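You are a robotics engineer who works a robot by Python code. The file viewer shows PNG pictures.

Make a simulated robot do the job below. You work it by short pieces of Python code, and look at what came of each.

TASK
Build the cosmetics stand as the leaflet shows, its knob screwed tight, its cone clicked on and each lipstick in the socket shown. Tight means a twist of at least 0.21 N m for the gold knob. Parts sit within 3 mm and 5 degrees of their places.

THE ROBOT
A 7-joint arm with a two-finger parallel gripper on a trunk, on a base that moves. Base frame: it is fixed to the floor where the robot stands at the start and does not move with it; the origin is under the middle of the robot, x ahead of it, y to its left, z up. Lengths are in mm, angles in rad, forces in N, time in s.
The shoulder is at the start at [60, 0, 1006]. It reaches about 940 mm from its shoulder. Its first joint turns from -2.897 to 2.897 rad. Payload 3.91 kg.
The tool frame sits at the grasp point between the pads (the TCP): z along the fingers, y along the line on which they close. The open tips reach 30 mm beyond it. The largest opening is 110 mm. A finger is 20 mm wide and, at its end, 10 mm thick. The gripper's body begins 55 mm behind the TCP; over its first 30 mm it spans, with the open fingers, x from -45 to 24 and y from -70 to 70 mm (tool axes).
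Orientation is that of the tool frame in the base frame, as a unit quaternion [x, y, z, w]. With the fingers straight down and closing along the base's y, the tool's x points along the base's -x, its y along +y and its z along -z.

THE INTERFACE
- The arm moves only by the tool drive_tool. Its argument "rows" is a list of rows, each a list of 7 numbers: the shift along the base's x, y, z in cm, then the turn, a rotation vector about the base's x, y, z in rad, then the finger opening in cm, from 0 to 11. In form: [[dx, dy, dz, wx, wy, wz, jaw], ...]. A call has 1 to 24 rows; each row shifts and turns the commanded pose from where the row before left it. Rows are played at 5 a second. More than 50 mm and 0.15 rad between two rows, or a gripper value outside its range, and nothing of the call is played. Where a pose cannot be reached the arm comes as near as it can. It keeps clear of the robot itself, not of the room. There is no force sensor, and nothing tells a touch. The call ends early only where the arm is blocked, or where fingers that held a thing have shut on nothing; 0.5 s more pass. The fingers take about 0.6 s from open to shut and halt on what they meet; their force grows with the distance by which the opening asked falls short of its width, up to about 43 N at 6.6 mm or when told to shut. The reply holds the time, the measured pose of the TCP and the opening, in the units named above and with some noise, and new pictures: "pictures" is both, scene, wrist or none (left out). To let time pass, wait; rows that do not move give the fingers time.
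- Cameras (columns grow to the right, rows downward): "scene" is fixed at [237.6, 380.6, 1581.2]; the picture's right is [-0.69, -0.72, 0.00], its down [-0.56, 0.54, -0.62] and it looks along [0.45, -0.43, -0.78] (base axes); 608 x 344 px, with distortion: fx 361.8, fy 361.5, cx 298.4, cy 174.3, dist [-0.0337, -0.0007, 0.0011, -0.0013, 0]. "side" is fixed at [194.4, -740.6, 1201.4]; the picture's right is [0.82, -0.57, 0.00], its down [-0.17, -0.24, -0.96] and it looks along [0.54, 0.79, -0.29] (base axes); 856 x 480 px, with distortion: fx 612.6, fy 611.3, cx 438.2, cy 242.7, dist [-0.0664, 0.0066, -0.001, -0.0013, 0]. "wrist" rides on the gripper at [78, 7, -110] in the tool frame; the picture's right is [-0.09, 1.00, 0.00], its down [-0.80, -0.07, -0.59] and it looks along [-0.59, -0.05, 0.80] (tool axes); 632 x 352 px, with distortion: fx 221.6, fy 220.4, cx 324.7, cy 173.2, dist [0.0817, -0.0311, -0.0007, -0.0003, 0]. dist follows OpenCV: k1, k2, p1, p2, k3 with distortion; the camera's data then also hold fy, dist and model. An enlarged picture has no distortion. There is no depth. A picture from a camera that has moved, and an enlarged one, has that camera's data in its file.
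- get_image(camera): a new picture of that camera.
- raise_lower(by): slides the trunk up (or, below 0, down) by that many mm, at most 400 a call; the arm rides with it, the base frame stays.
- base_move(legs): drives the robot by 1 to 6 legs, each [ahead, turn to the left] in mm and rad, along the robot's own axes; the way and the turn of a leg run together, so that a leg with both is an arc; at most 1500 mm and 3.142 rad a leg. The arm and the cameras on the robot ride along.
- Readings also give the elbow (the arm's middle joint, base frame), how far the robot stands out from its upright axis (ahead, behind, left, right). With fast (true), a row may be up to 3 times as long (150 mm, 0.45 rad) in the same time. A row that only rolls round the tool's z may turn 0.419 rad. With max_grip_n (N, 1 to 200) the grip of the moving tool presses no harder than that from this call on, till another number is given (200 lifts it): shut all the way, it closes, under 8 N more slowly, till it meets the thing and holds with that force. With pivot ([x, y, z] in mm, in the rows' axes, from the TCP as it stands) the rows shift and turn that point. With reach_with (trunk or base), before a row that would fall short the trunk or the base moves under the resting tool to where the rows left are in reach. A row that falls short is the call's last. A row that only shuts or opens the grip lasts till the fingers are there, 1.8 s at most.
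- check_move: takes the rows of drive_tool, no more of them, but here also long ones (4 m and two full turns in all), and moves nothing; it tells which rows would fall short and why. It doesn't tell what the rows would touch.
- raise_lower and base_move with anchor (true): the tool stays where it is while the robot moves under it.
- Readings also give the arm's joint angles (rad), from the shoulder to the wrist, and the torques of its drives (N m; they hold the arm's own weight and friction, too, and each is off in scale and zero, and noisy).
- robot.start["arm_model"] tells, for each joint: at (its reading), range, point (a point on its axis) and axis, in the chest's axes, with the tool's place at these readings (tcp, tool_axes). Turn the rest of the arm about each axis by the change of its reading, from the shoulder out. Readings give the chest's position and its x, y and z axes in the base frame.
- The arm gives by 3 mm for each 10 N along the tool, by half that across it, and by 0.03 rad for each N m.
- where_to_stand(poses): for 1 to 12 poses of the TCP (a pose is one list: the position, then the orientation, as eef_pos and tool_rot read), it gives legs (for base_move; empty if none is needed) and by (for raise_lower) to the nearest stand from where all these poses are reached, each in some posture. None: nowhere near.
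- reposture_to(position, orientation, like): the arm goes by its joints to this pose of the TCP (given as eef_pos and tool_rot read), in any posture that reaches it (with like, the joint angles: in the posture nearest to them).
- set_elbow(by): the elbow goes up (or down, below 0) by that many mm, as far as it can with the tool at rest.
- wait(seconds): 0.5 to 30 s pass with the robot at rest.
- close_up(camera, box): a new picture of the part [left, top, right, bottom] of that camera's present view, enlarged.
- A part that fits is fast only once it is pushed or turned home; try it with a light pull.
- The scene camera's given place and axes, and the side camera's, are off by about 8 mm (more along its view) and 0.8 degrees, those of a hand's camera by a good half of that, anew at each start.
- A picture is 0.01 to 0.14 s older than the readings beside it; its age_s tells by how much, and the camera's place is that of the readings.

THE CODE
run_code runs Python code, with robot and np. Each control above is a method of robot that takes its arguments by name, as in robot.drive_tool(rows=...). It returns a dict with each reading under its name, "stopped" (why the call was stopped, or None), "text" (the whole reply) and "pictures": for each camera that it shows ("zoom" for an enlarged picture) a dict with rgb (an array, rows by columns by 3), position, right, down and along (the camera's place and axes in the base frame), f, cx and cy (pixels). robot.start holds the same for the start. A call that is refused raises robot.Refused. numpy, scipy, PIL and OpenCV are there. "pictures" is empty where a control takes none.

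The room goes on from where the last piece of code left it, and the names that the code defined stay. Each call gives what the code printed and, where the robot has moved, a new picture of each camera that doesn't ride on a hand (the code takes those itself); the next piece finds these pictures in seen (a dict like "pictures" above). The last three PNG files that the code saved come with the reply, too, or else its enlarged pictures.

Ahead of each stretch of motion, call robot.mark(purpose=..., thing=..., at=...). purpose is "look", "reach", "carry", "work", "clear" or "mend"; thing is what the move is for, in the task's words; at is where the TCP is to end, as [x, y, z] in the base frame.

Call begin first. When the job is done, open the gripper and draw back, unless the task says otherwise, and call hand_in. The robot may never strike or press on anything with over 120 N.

Request:
begin()

```text
The code runs in /workdir/runs/start0.
time: 0.0
eef_pos: [384.4, -144.9, 1096.4]
tool_rot: [0.0, 1.0, 0.0, 0.0]
gripper_width: 109.9
joint angles: [0.361, -0.059, -0.058, 1.986, -0.003, 1.215, -0.417]
joint torques: [-0.39, -7.87, 0.38, -7.68, 0.03, -0.01, 0.01]
elbow: [71.3, -7.2, 1385.5]
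trunk travel left (down, up): [-451.0, 159.0]
robot x, y, heading: [0.6, 2.0, 0.002]
stands out: [436.0, 250.0, 258.0, 258.0]
chest position: [0.5, 0.7, 1007.0]
chest axes: [[1.0, 0.0, 0.0], [0.0, 1.0, 0.0], [0.0, 0.0, 1.0]]
at 0 s; pictures: scene, side
```

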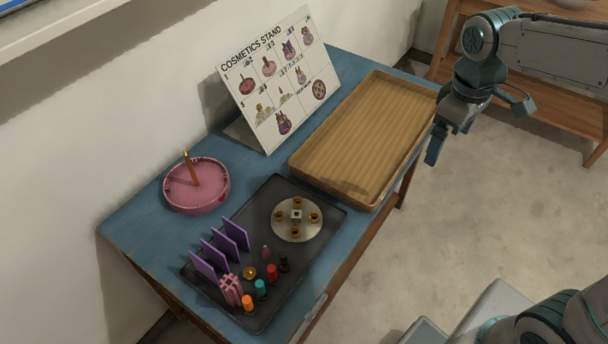

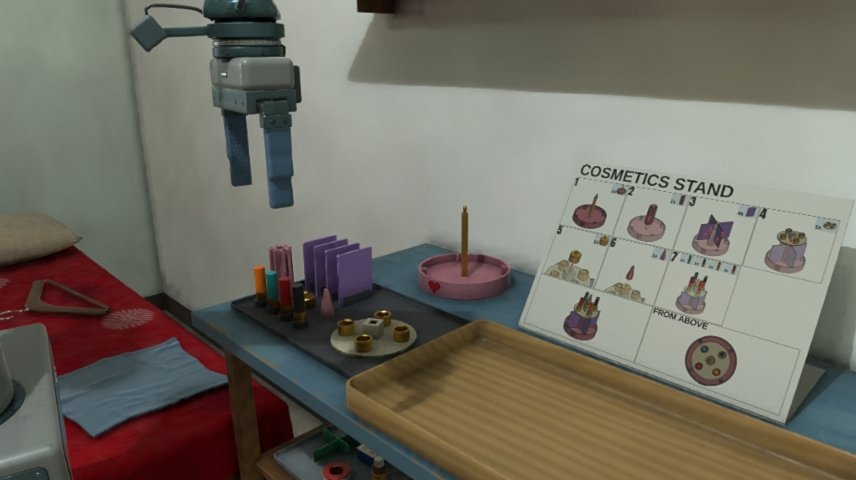

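```python
from PIL import Image
import cv2
def save(p,name):
    Image.fromarray(np.asarray(p['rgb']).astype(np.uint8)).save(name)
r=robot.close_up(camera='side',box=[520,150,856,430]); save(r['pictures']['zoom'],'a.png')
print(r['text']); print({k:v for k,v in r['pictures']['zoom'].items() if k!='rgb'}, r['pictures']['zoom']['rgb'].shape)
r=robot.close_up(camera='side',box=[560,170,700,250]); save(r['pictures']['zoom'],'b.png')
r=robot.close_up(camera='side',box=[680,190,850,285]); save(r['pictures']['zoom'],'c.png')
print(robot.start.keys()); print(robot.start['arm_model'])
```

```text
1.64 times; it has an f, cx and cy of its own
{'position': array([ 194.4, -740.6, 1201.4]), 'right': array([ 0.8244, -0.566 ,  0.    ]), 'down': array([-0.1667, -0.2428, -0.9556]), 'along': array([ 0.5409,  0.7878, -0.2946]), 'f': 1005.6, 'cx': 101.5, 'cy': 157.3, 'age_s': 0.098} (479, 856, 3)
dict_keys(['stopped', 'text', 'time', 'eef_pos', 'tool_rot', 'gripper_width', 'joint angles', 'joint torques', 'elbow', 'trunk travel left (down, up)', 'robot x, y, heading', 'stands out', 'chest position', 'chest axes', 'pictures', 'arm_model'])
{'at': [0.36181, -0.05986, -0.0569, 1.98566, -0.00367, 1.21562, -0.41731], 'range': [[-2.86234, 2.86234], [-1.46608, 2.05949], [-2.56563, 2.56563], [0.03491, 2.56563], [-2.86234, 2.86234], [-2.00713, 2.00713], [-3.00197, 3.00197]], 'point': [[60.0, 0.0, -159.9], [60.0, 0.0, 0.1], [53.6, 2.4, 113.9], [73.2, -7.3, 381.6], [181.2, -55.4, 378.1], [385.2, -145.8, 295.4], [385.2, -145.8, 225.4]], 'axis': [[0.0, 0.0, -1.0], [0.3539, 0.9353, 0.0], [-0.056, 0.0211, 0.9982], [0.4064, 0.9137, 0.0034], [0.8572, -0.3799, -0.3478], [0.4052, 0.9142, 0.0], [0.0, 0.0, -1.0]], 'slides': [False, False, False, False, False, False, False], 'tcp': [385.2, -145.8, 90.4], 'tool_axes':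 [[-1.0, -0.0001, 0.0], [-0.0001, 1.0, 0.0], [0.0, 0.0, -1.0]]}
at 0 s; pictures: a.png, b.png, c.png
```

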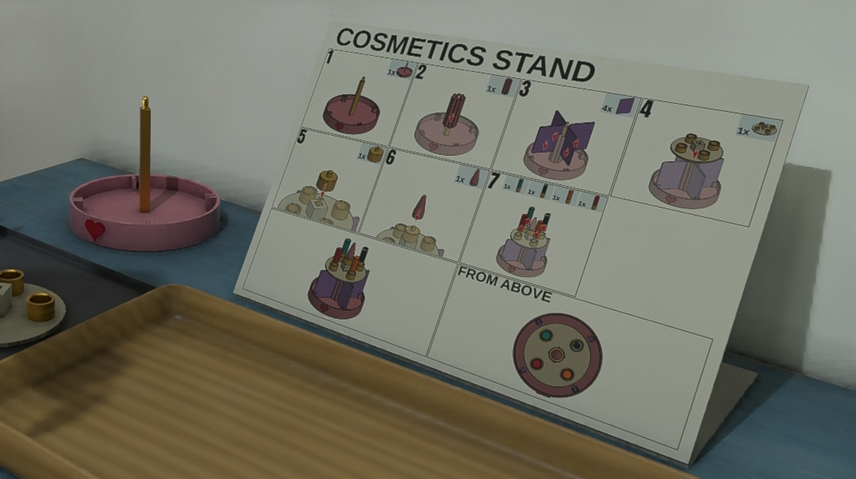

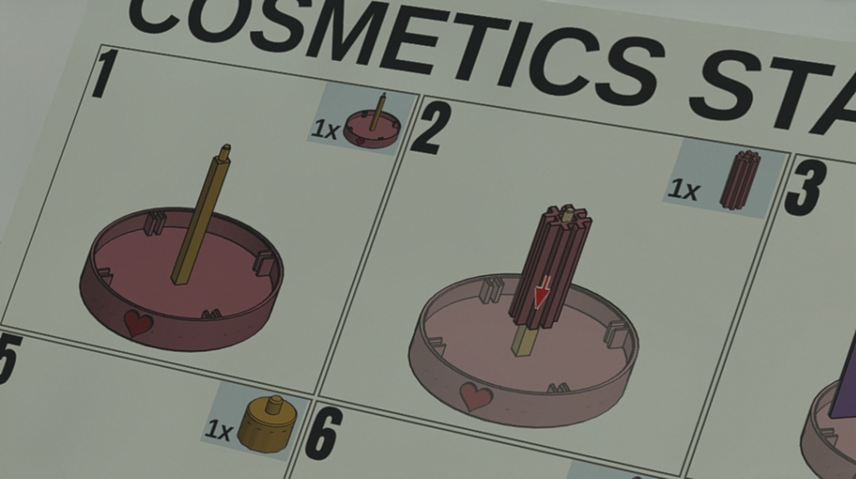

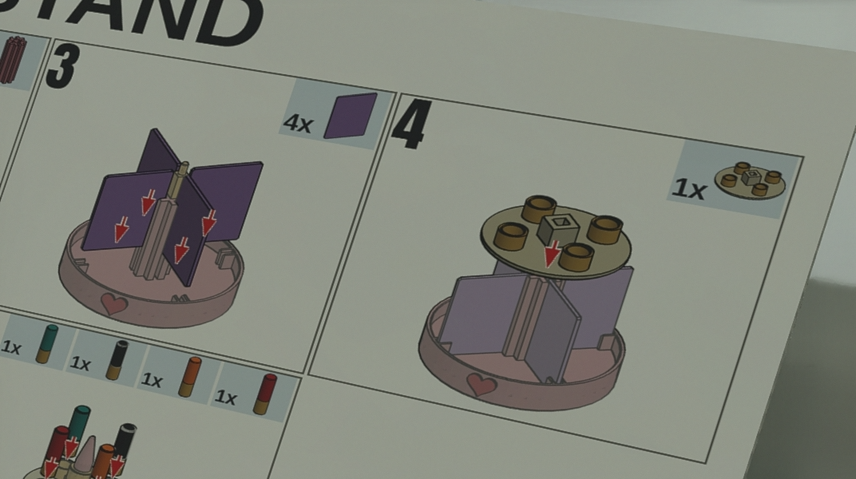

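```python
def zoom(cam,box,name):
    r=robot.close_up(camera=cam,box=box); p=r['pictures']['zoom']; save(p,name); return p
zoom('side',[535,225,675,305],'a.png')
zoom('side',[655,245,755,320],'b.png')
zoom('side',[660,325,770,395],'c.png')
```

```text
at 0 s; pictures: a.png, b.png, c.png
```

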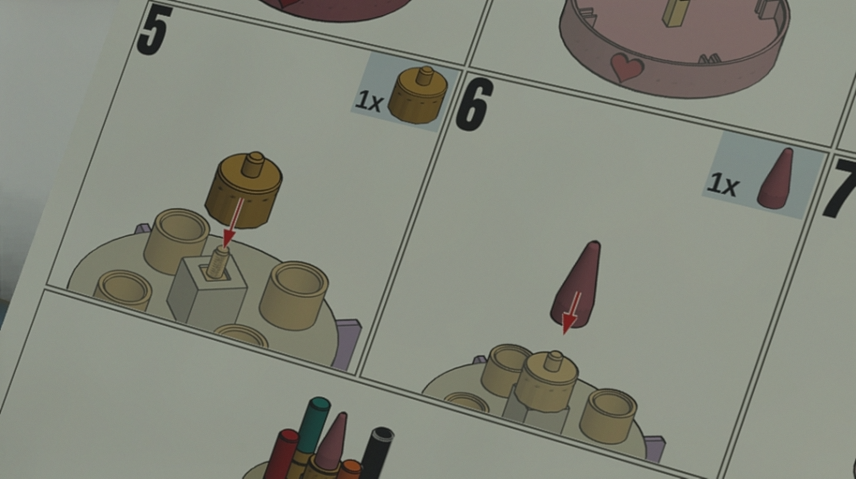

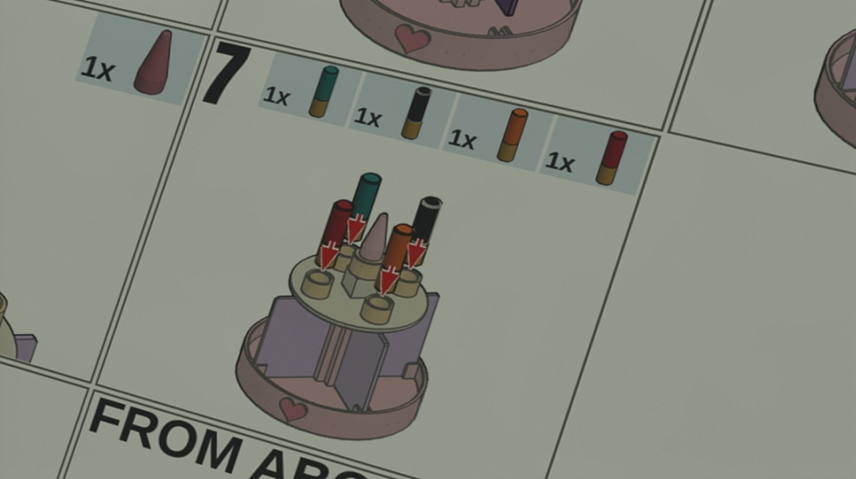

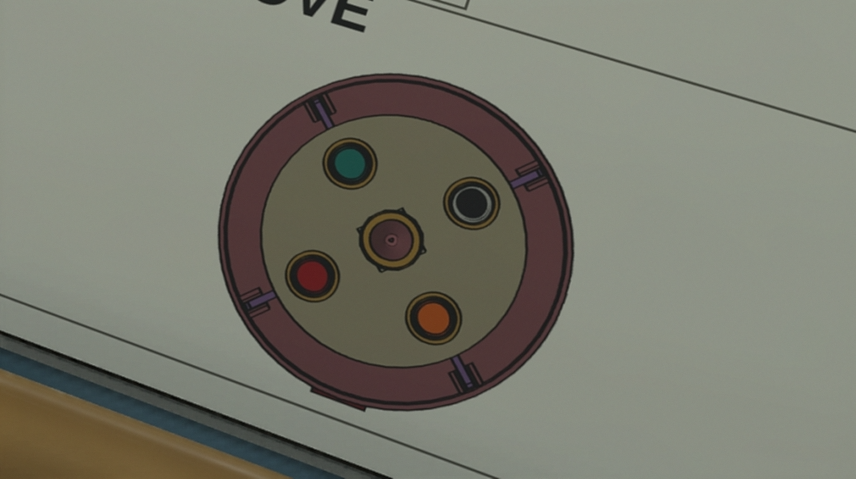

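```python
zoom('side',[540,280,630,350],'a.png')
zoom('side',[240,225,420,365],'b.png')
zoom('side',[400,195,530,310],'c.png')
```

```text
at 0 s; pictures: a.png, b.png, c.png
```

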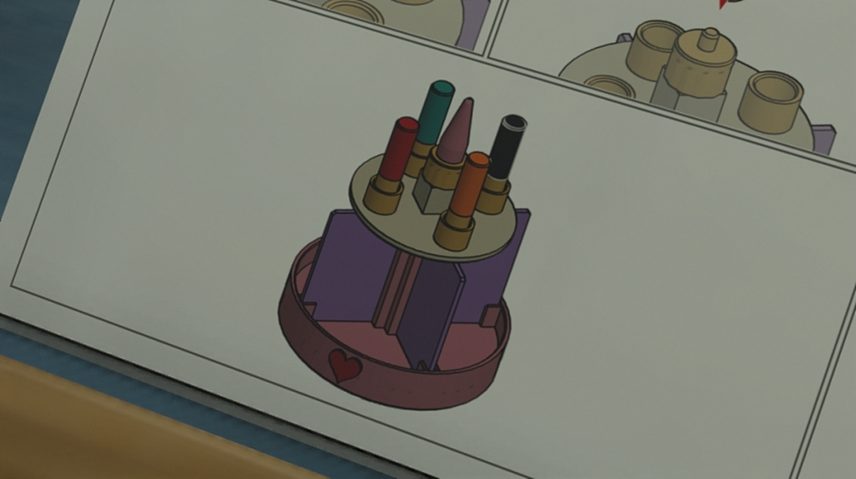

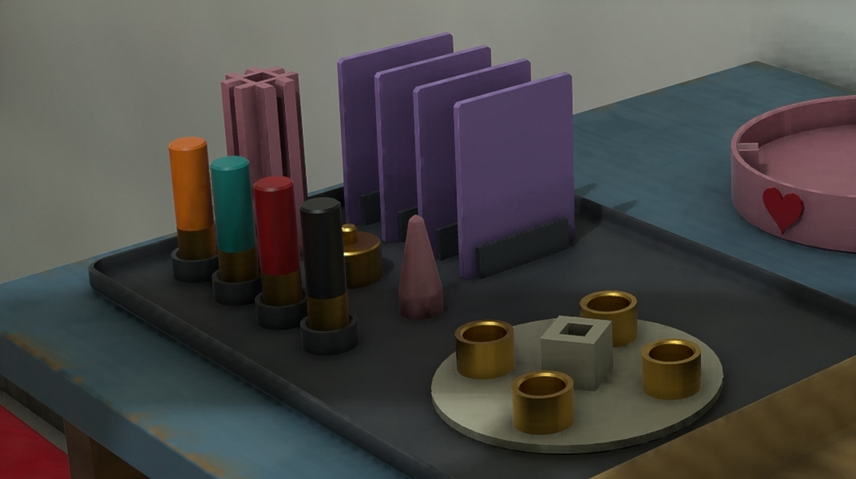

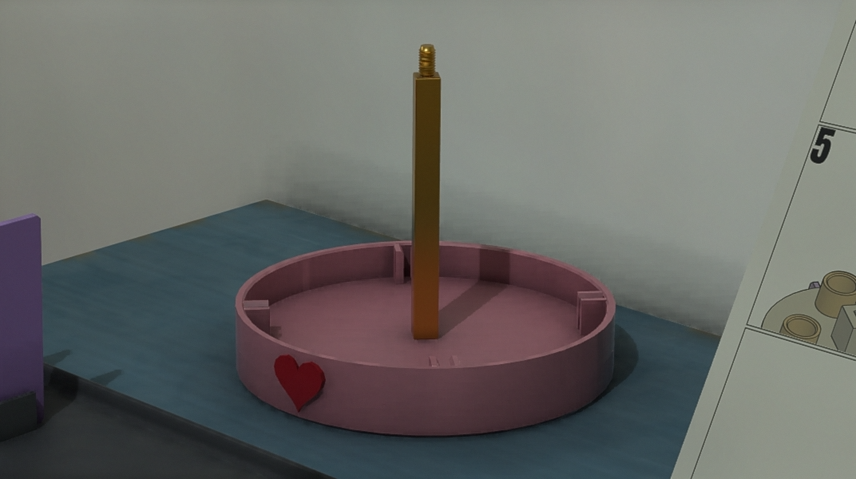

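```python
zoom('scene',[150,140,250,225],'a.png')
zoom('scene',[180,210,300,320],'b.png')
zoom('scene',[255,185,340,250],'c.png')
```

```text
at 0 s; pictures: a.png, b.png, c.png
```

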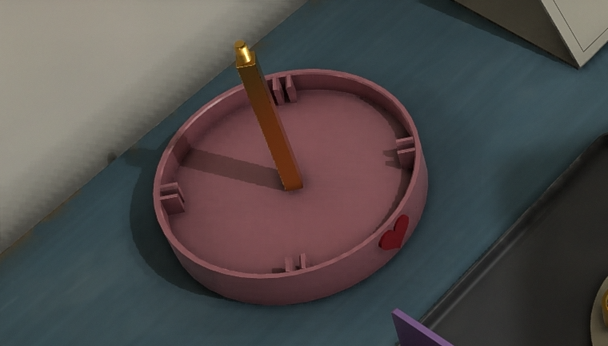

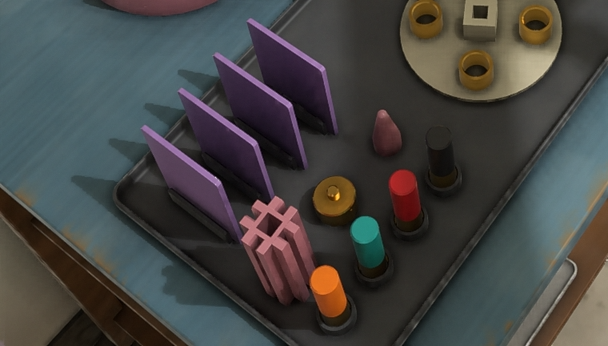

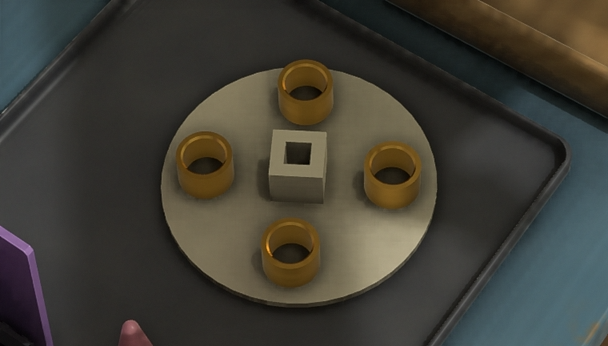

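```python
from scipy.spatial.transform import Rotation as Rot
np.set_printoptions(precision=2,suppress=True,linewidth=150)
r=robot.get_image(camera='wrist'); print(r['text']); w0=r['pictures']['wrist']; print({k:v for k,v in w0.items() if k!='rgb'}); save(w0,'a.png')
print({k:v for k,v in r.items() if k not in('pictures',)})
print({k:v for k,v in robot.start['pictures']['scene'].items() if k!='rgb'})
p=zoom('side',[190,60,330,220],'b.png')
p=zoom('scene',[410,70,500,175],'c.png')
print({k:v for k,v in p.items() if k!='rgb'})
```

```text
taken
{'position': array([ 305.5, -137.9, 1207.9]), 'right': array([0.09, 1.  , 0.  ]), 'down': array([ 0.8 , -0.07,  0.59]), 'along': array([ 0.59, -0.05, -0.8 ]), 'f': 221.6, 'cx': 324.7, 'cy': 173.2, 'fy': 220.4, 'dist': array([ 0.08, -0.03, -0.  , -0.  ,  0.  ]), 'model': 'radial', 'age_s': 0.114}
{'stopped': None, 'text': 'taken', 'taken': ''}
{'position': array([ 237.6,  380.6, 1581.2]), 'right': array([-0.69, -0.72,  0.  ]), 'down': array([-0.56,  0.54, -0.62]), 'along': array([ 0.45, -0.43, -0.78]), 'f': 361.8, 'cx': 298.4, 'cy': 174.3, 'fy': 361.5, 'dist': array([-0.03, -0.  ,  0.  , -0.  ,  0.  ]), 'model': 'radial', 'age_s': 0.116}
{'position': array([ 237.6,  380.6, 1581.2]), 'right': array([-0.69, -0.72,  0.  ]), 'down': array([-0.56,  0.54, -0.62]), 'along': array([ 0.45, -0.43, -0.78]), 'f': 1169.2, 'cx': -208.5, 'cy': 343.3, 'age_s': 0.116}
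at 0 s; pictures: a.png, b.png, c.png
```

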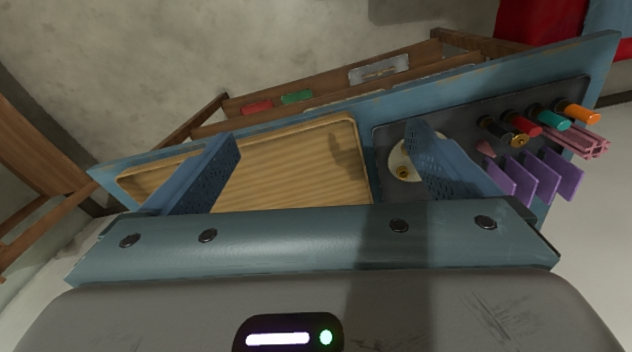

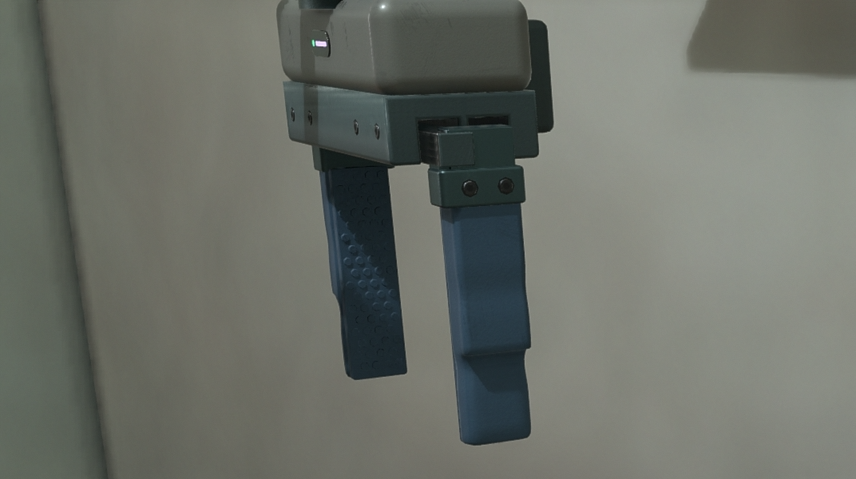

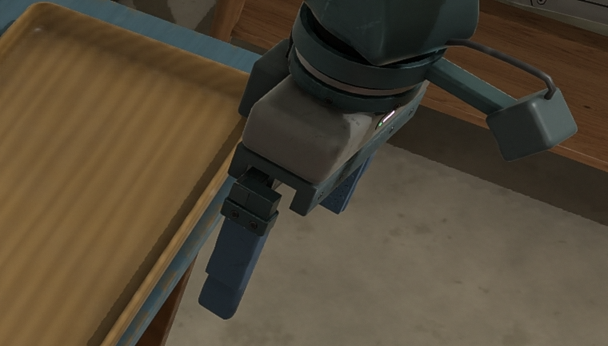

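```python
np.set_printoptions(precision=3,suppress=True,linewidth=150)
from PIL import ImageDraw
P={}
SZ={'scene':(608,344),'side':(856,480),'wrist':(632,352)}
state={'pos':np.array(robot.start['eef_pos'],float),'rot':np.array(robot.start['tool_rot'],float),'w':robot.start['gripper_width']}
def zc(cam,u,v,k,key):
    W,H=SZ[cam]; w=W/k/2; h=H/k/2
    u=min(max(u,w),W-w); v=min(max(v,h),H-h)
    r=robot.close_up(camera=cam,box=[int(round(u-w)),int(round(v-h)),int(round(u+w)),int(round(v+h))]); p=dict(r['pictures']['zoom']); p['cam']=cam
    p['tp']=state['pos'].copy(); p['tq']=state['rot'].copy()
    P[key]=p; return p
def show(key,name,box=None,s=2,pts=None,lines=None,grid=50,gain=1.0):
    p=P[key] if isinstance(key,str) else key
    im=np.asarray(p['rgb']).astype(np.float32)
    if gain!=1: im=255*(im/255)**(1/gain)
    im=im.clip(0,255).astype(np.uint8)
    H,W=im.shape[:2]
    if box is None: box=[0,0,W,H]
    l,t,r,b=[int(x) for x in box]; l=max(l,0);t=max(t,0);r=min(r,W);b=min(b,H)
    I=Image.fromarray(im[t:b,l:r]).resize((int((r-l)*s),int((b-t)*s)),Image.BICUBIC); d=ImageDraw.Draw(I)
    T=lambda q:((q[0]-l+.5)*s-.5,(q[1]-t+.5)*s-.5)
    if grid:
        for x in range((l//grid+1)*grid,r,grid):
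            X=T((x,0))[0]; d.line([(X,0),(X,8)],fill='yellow'); d.text((X+2,8),str(x),fill='yellow')
            for y in range((t//grid+1)*grid,b,grid):
                Y=T((0,y))[1]; d.line([(X-2,Y),(X+2,Y)],fill='yellow'); d.line([(X,Y-2),(X,Y+2)],fill='yellow')
        for y in range((t//grid+1)*grid,b,grid):
            Y=T((0,y))[1]; d.line([(0,Y),(8,Y)],fill='yellow'); d.text((10,Y-5),str(y),fill='yellow')
    if lines is not None:
        for L in lines: d.line([T(q) for q in L],fill=(0,255,0))
    if pts is not None:
        for q in pts:
            X,Y=T(q); d.line([(X-5,Y),(X+5,Y)],fill='cyan'); d.line([(X,Y-5),(X,Y+5)],fill='cyan')
    if name: I.save(name)
    return I
zc('side',465,240,5.5,'sd_post'); zc('side',465,275,6,'sd_base'); zc('scene',196,181,4.8,'sc_base')
show('sd_post','a.png',s=1.6,gain=1.3); show('sd_base','b.png',s=1.6,gain=1.3); show('sc_base','c.png',s=2.3,gain=1.3)
for k in P: print(k,P[k]['f'],P[k]['cx'],P[k]['cy'],P[k]['rgb'].shape, P[k]['right'],P[k]['along'])
```

```text
sd_post 3320.4 281.8 254.1 (479, 856, 3) [ 0.824 -0.566  0.   ] [ 0.541  0.788 -0.295]
sd_base 3649.6 267.2 45.9 (479, 856, 3) [ 0.824 -0.566  0.   ] [ 0.541  0.788 -0.295]
sc_base 1722.6 793.9 141.0 (346, 608, 3) [-0.694 -0.72   0.   ] [ 0.449 -0.434 -0.781]
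at 0 s; pictures: a.png, b.png, c.png
```

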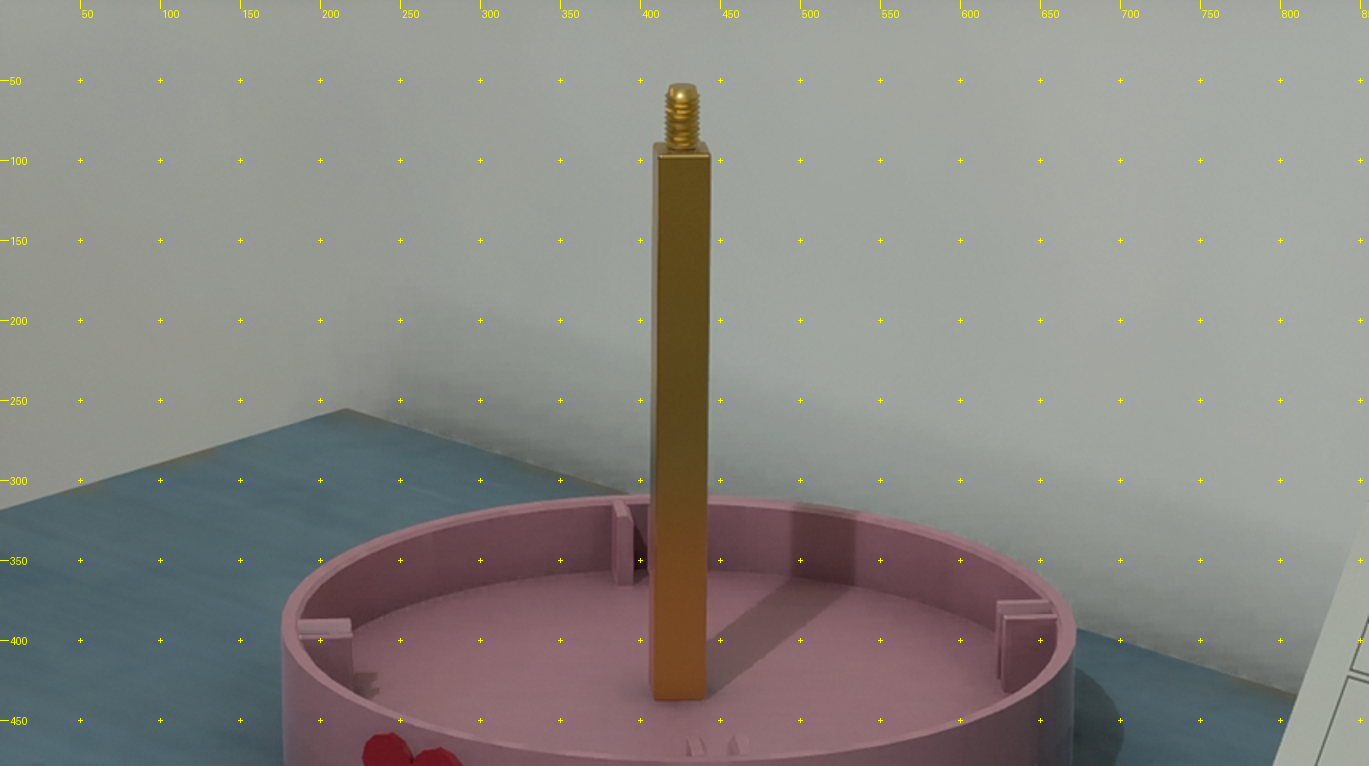

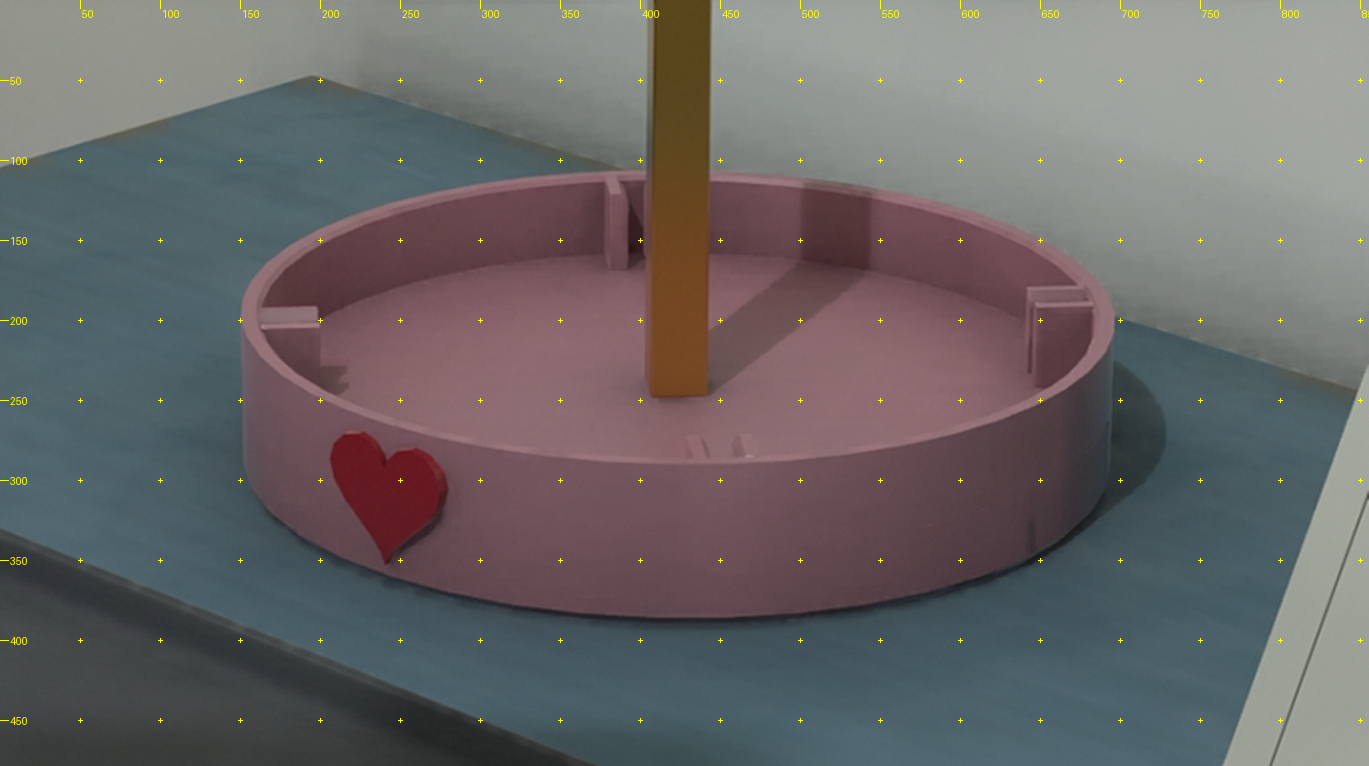

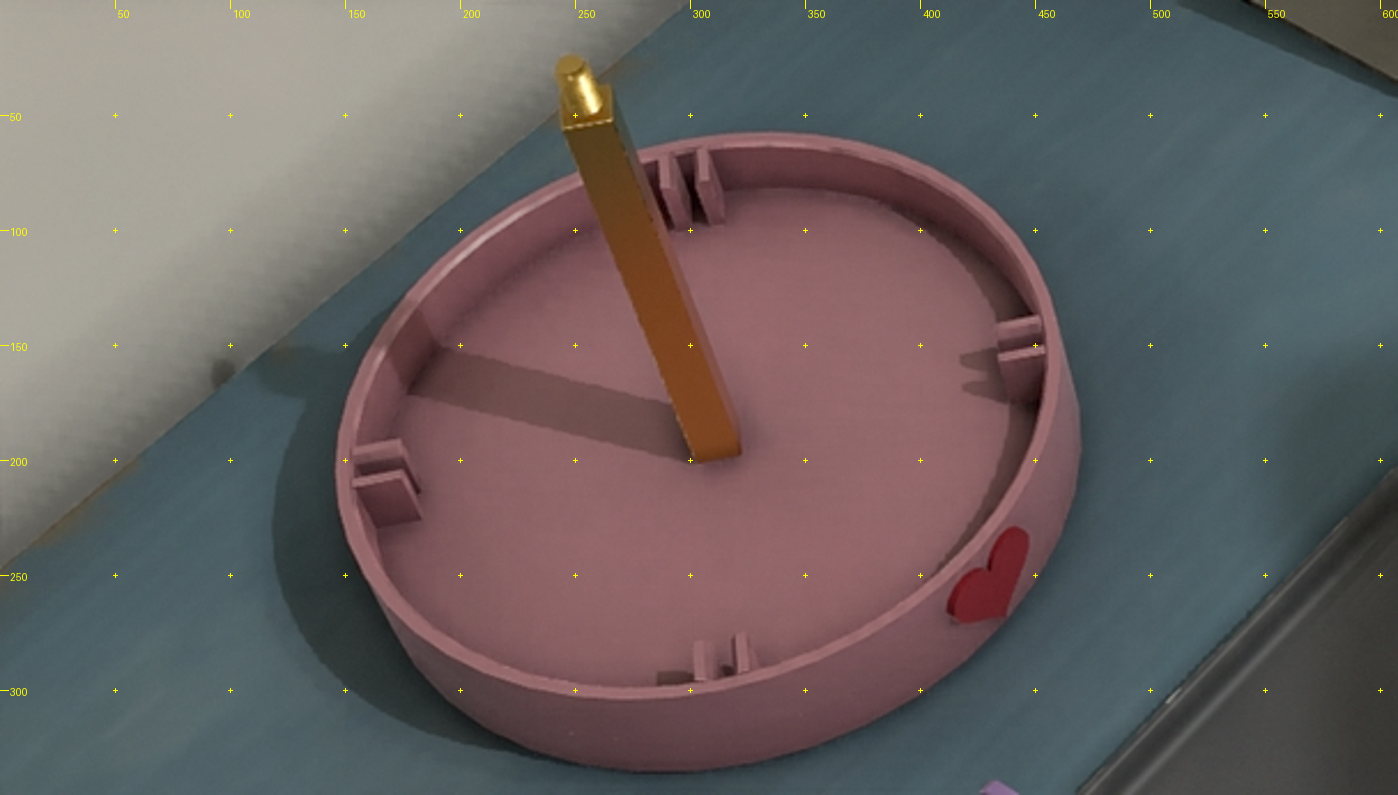

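```python
zc('side',320,272,6,'sd_div'); zc('side',295,295,6,'sd_lip'); zc('side',372,333,6,'sd_disc')
show('sd_div','a.png',s=1.6,gain=1.4); show('sd_lip','b.png',s=1.6,gain=1.5); show('sd_disc','c.png',s=1.6,gain=1.4)
```

```text
at 0 s; pictures: a.png, b.png, c.png
```

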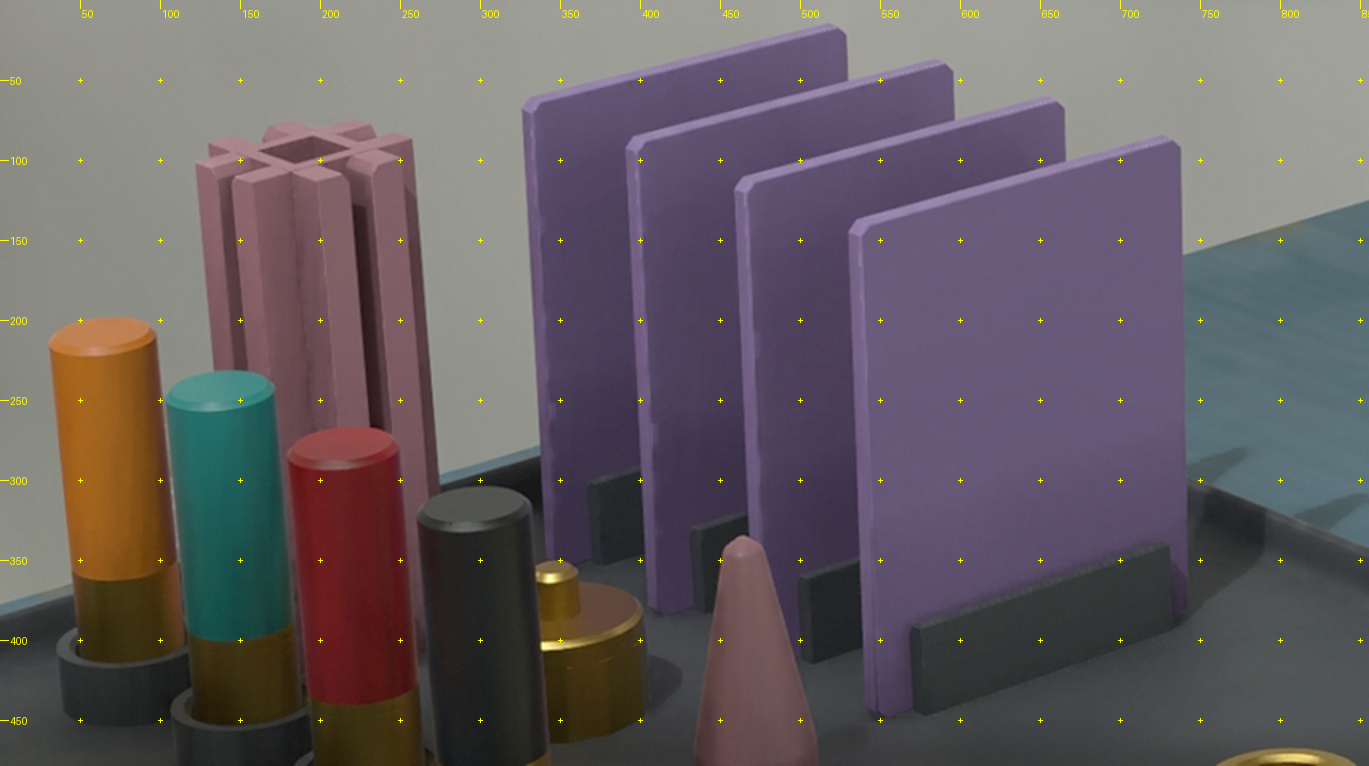

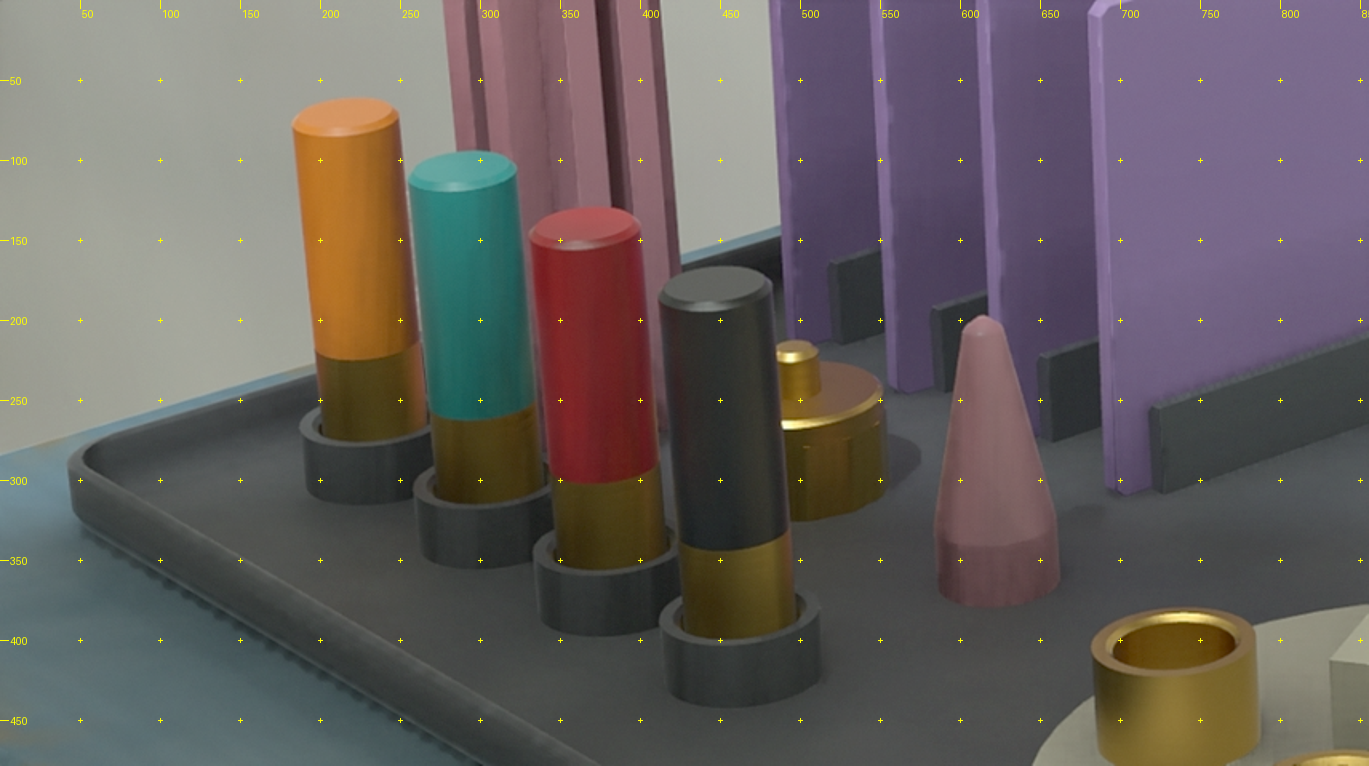

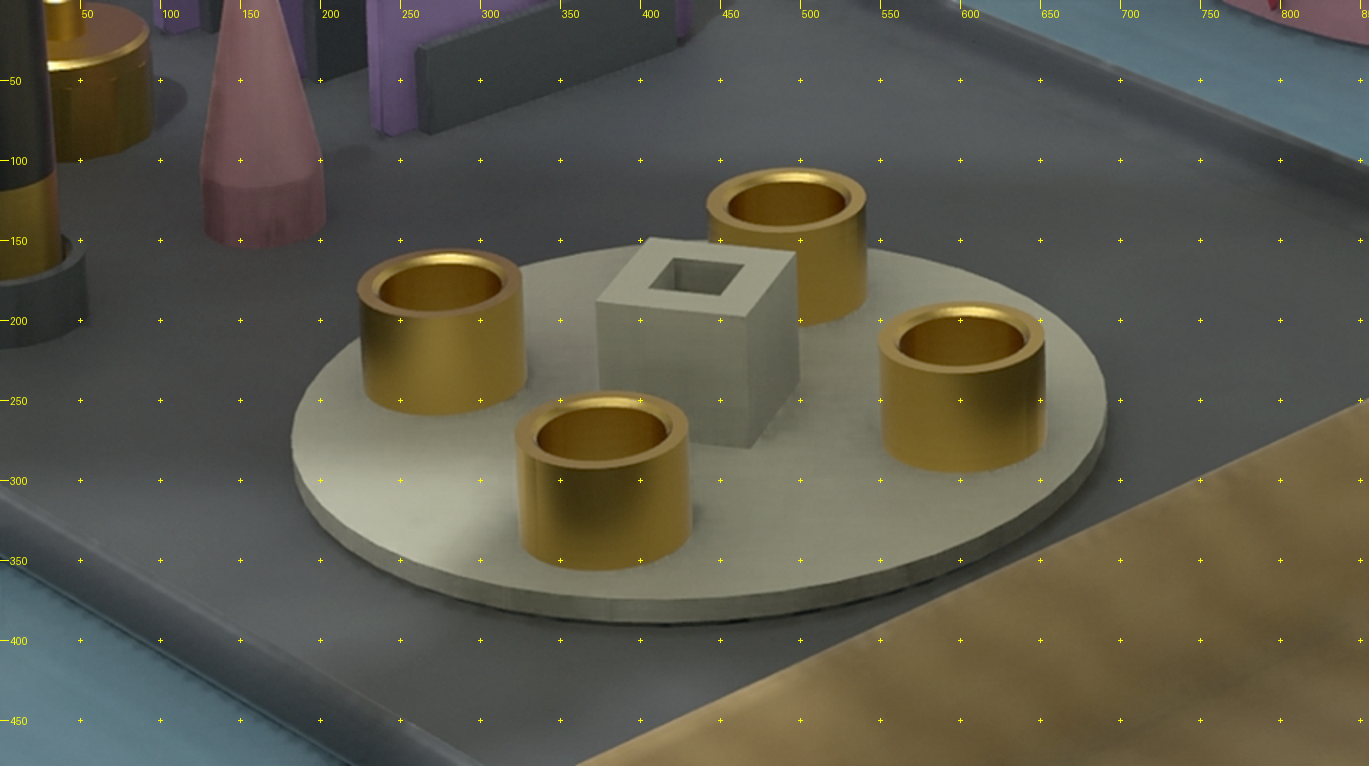

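```python
zc('scene',220,243,6,'sc_div'); zc('scene',252,286,6,'sc_lip'); zc('scene',296,222,6,'sc_disc'); zc('scene',262,265,6,'sc_cone')
show('sc_div','a.png',s=2.3,gain=1.4); show('sc_lip','b.png',s=2.3,gain=1.5); show('sc_disc','c.png',s=2.3,gain=1.4)
```

```text
at 0 s; pictures: a.png, b.png, c.png
```

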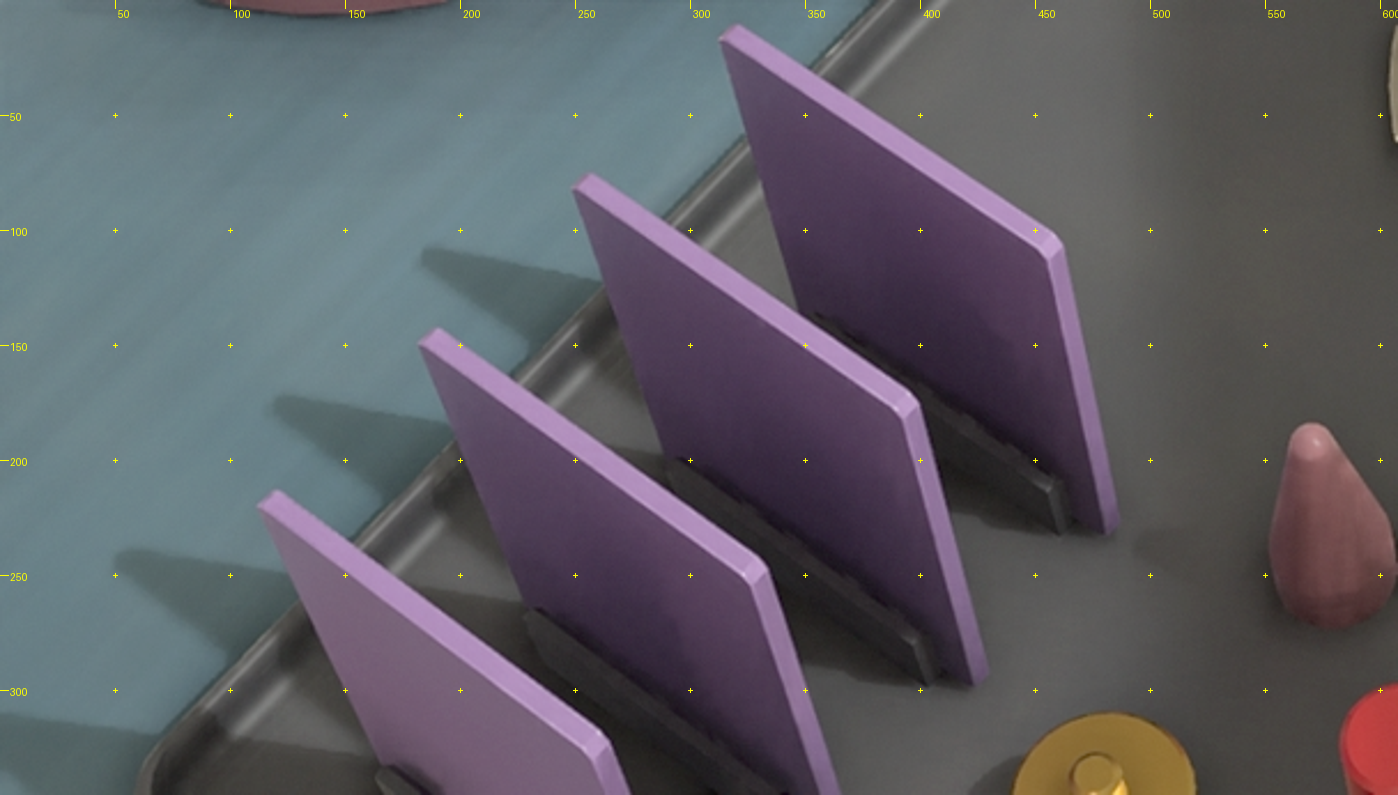

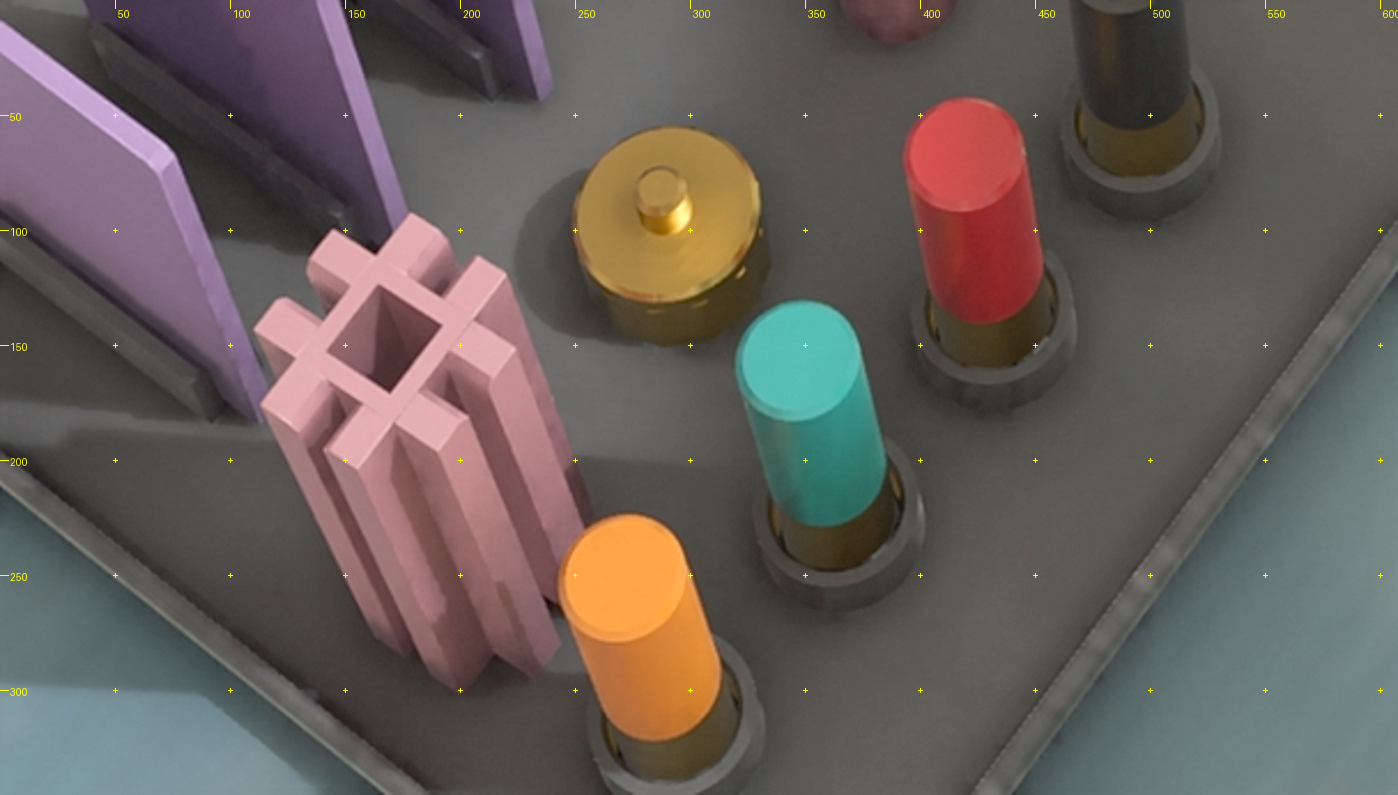

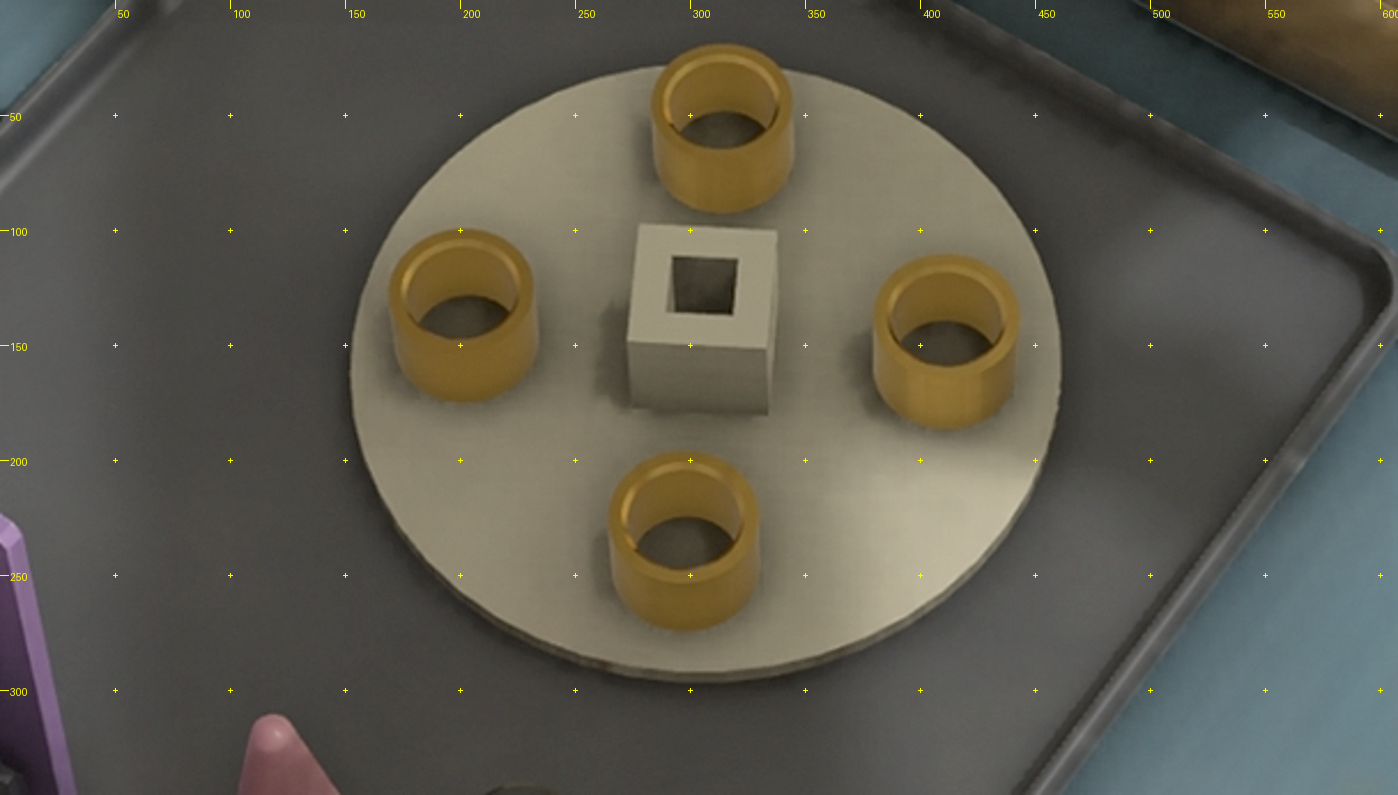

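```python
zc('side',260,175,6,'sd_g0'); zc('scene',440,145,6,'sc_g0')
show('sd_g0','a.png',s=1.6,gain=1.5); show('sc_g0','b.png',s=2.3,gain=1.5); show('sc_cone','c.png',s=2.3,gain=1.5)
```

```text
at 0 s; pictures: a.png, b.png, c.png
```

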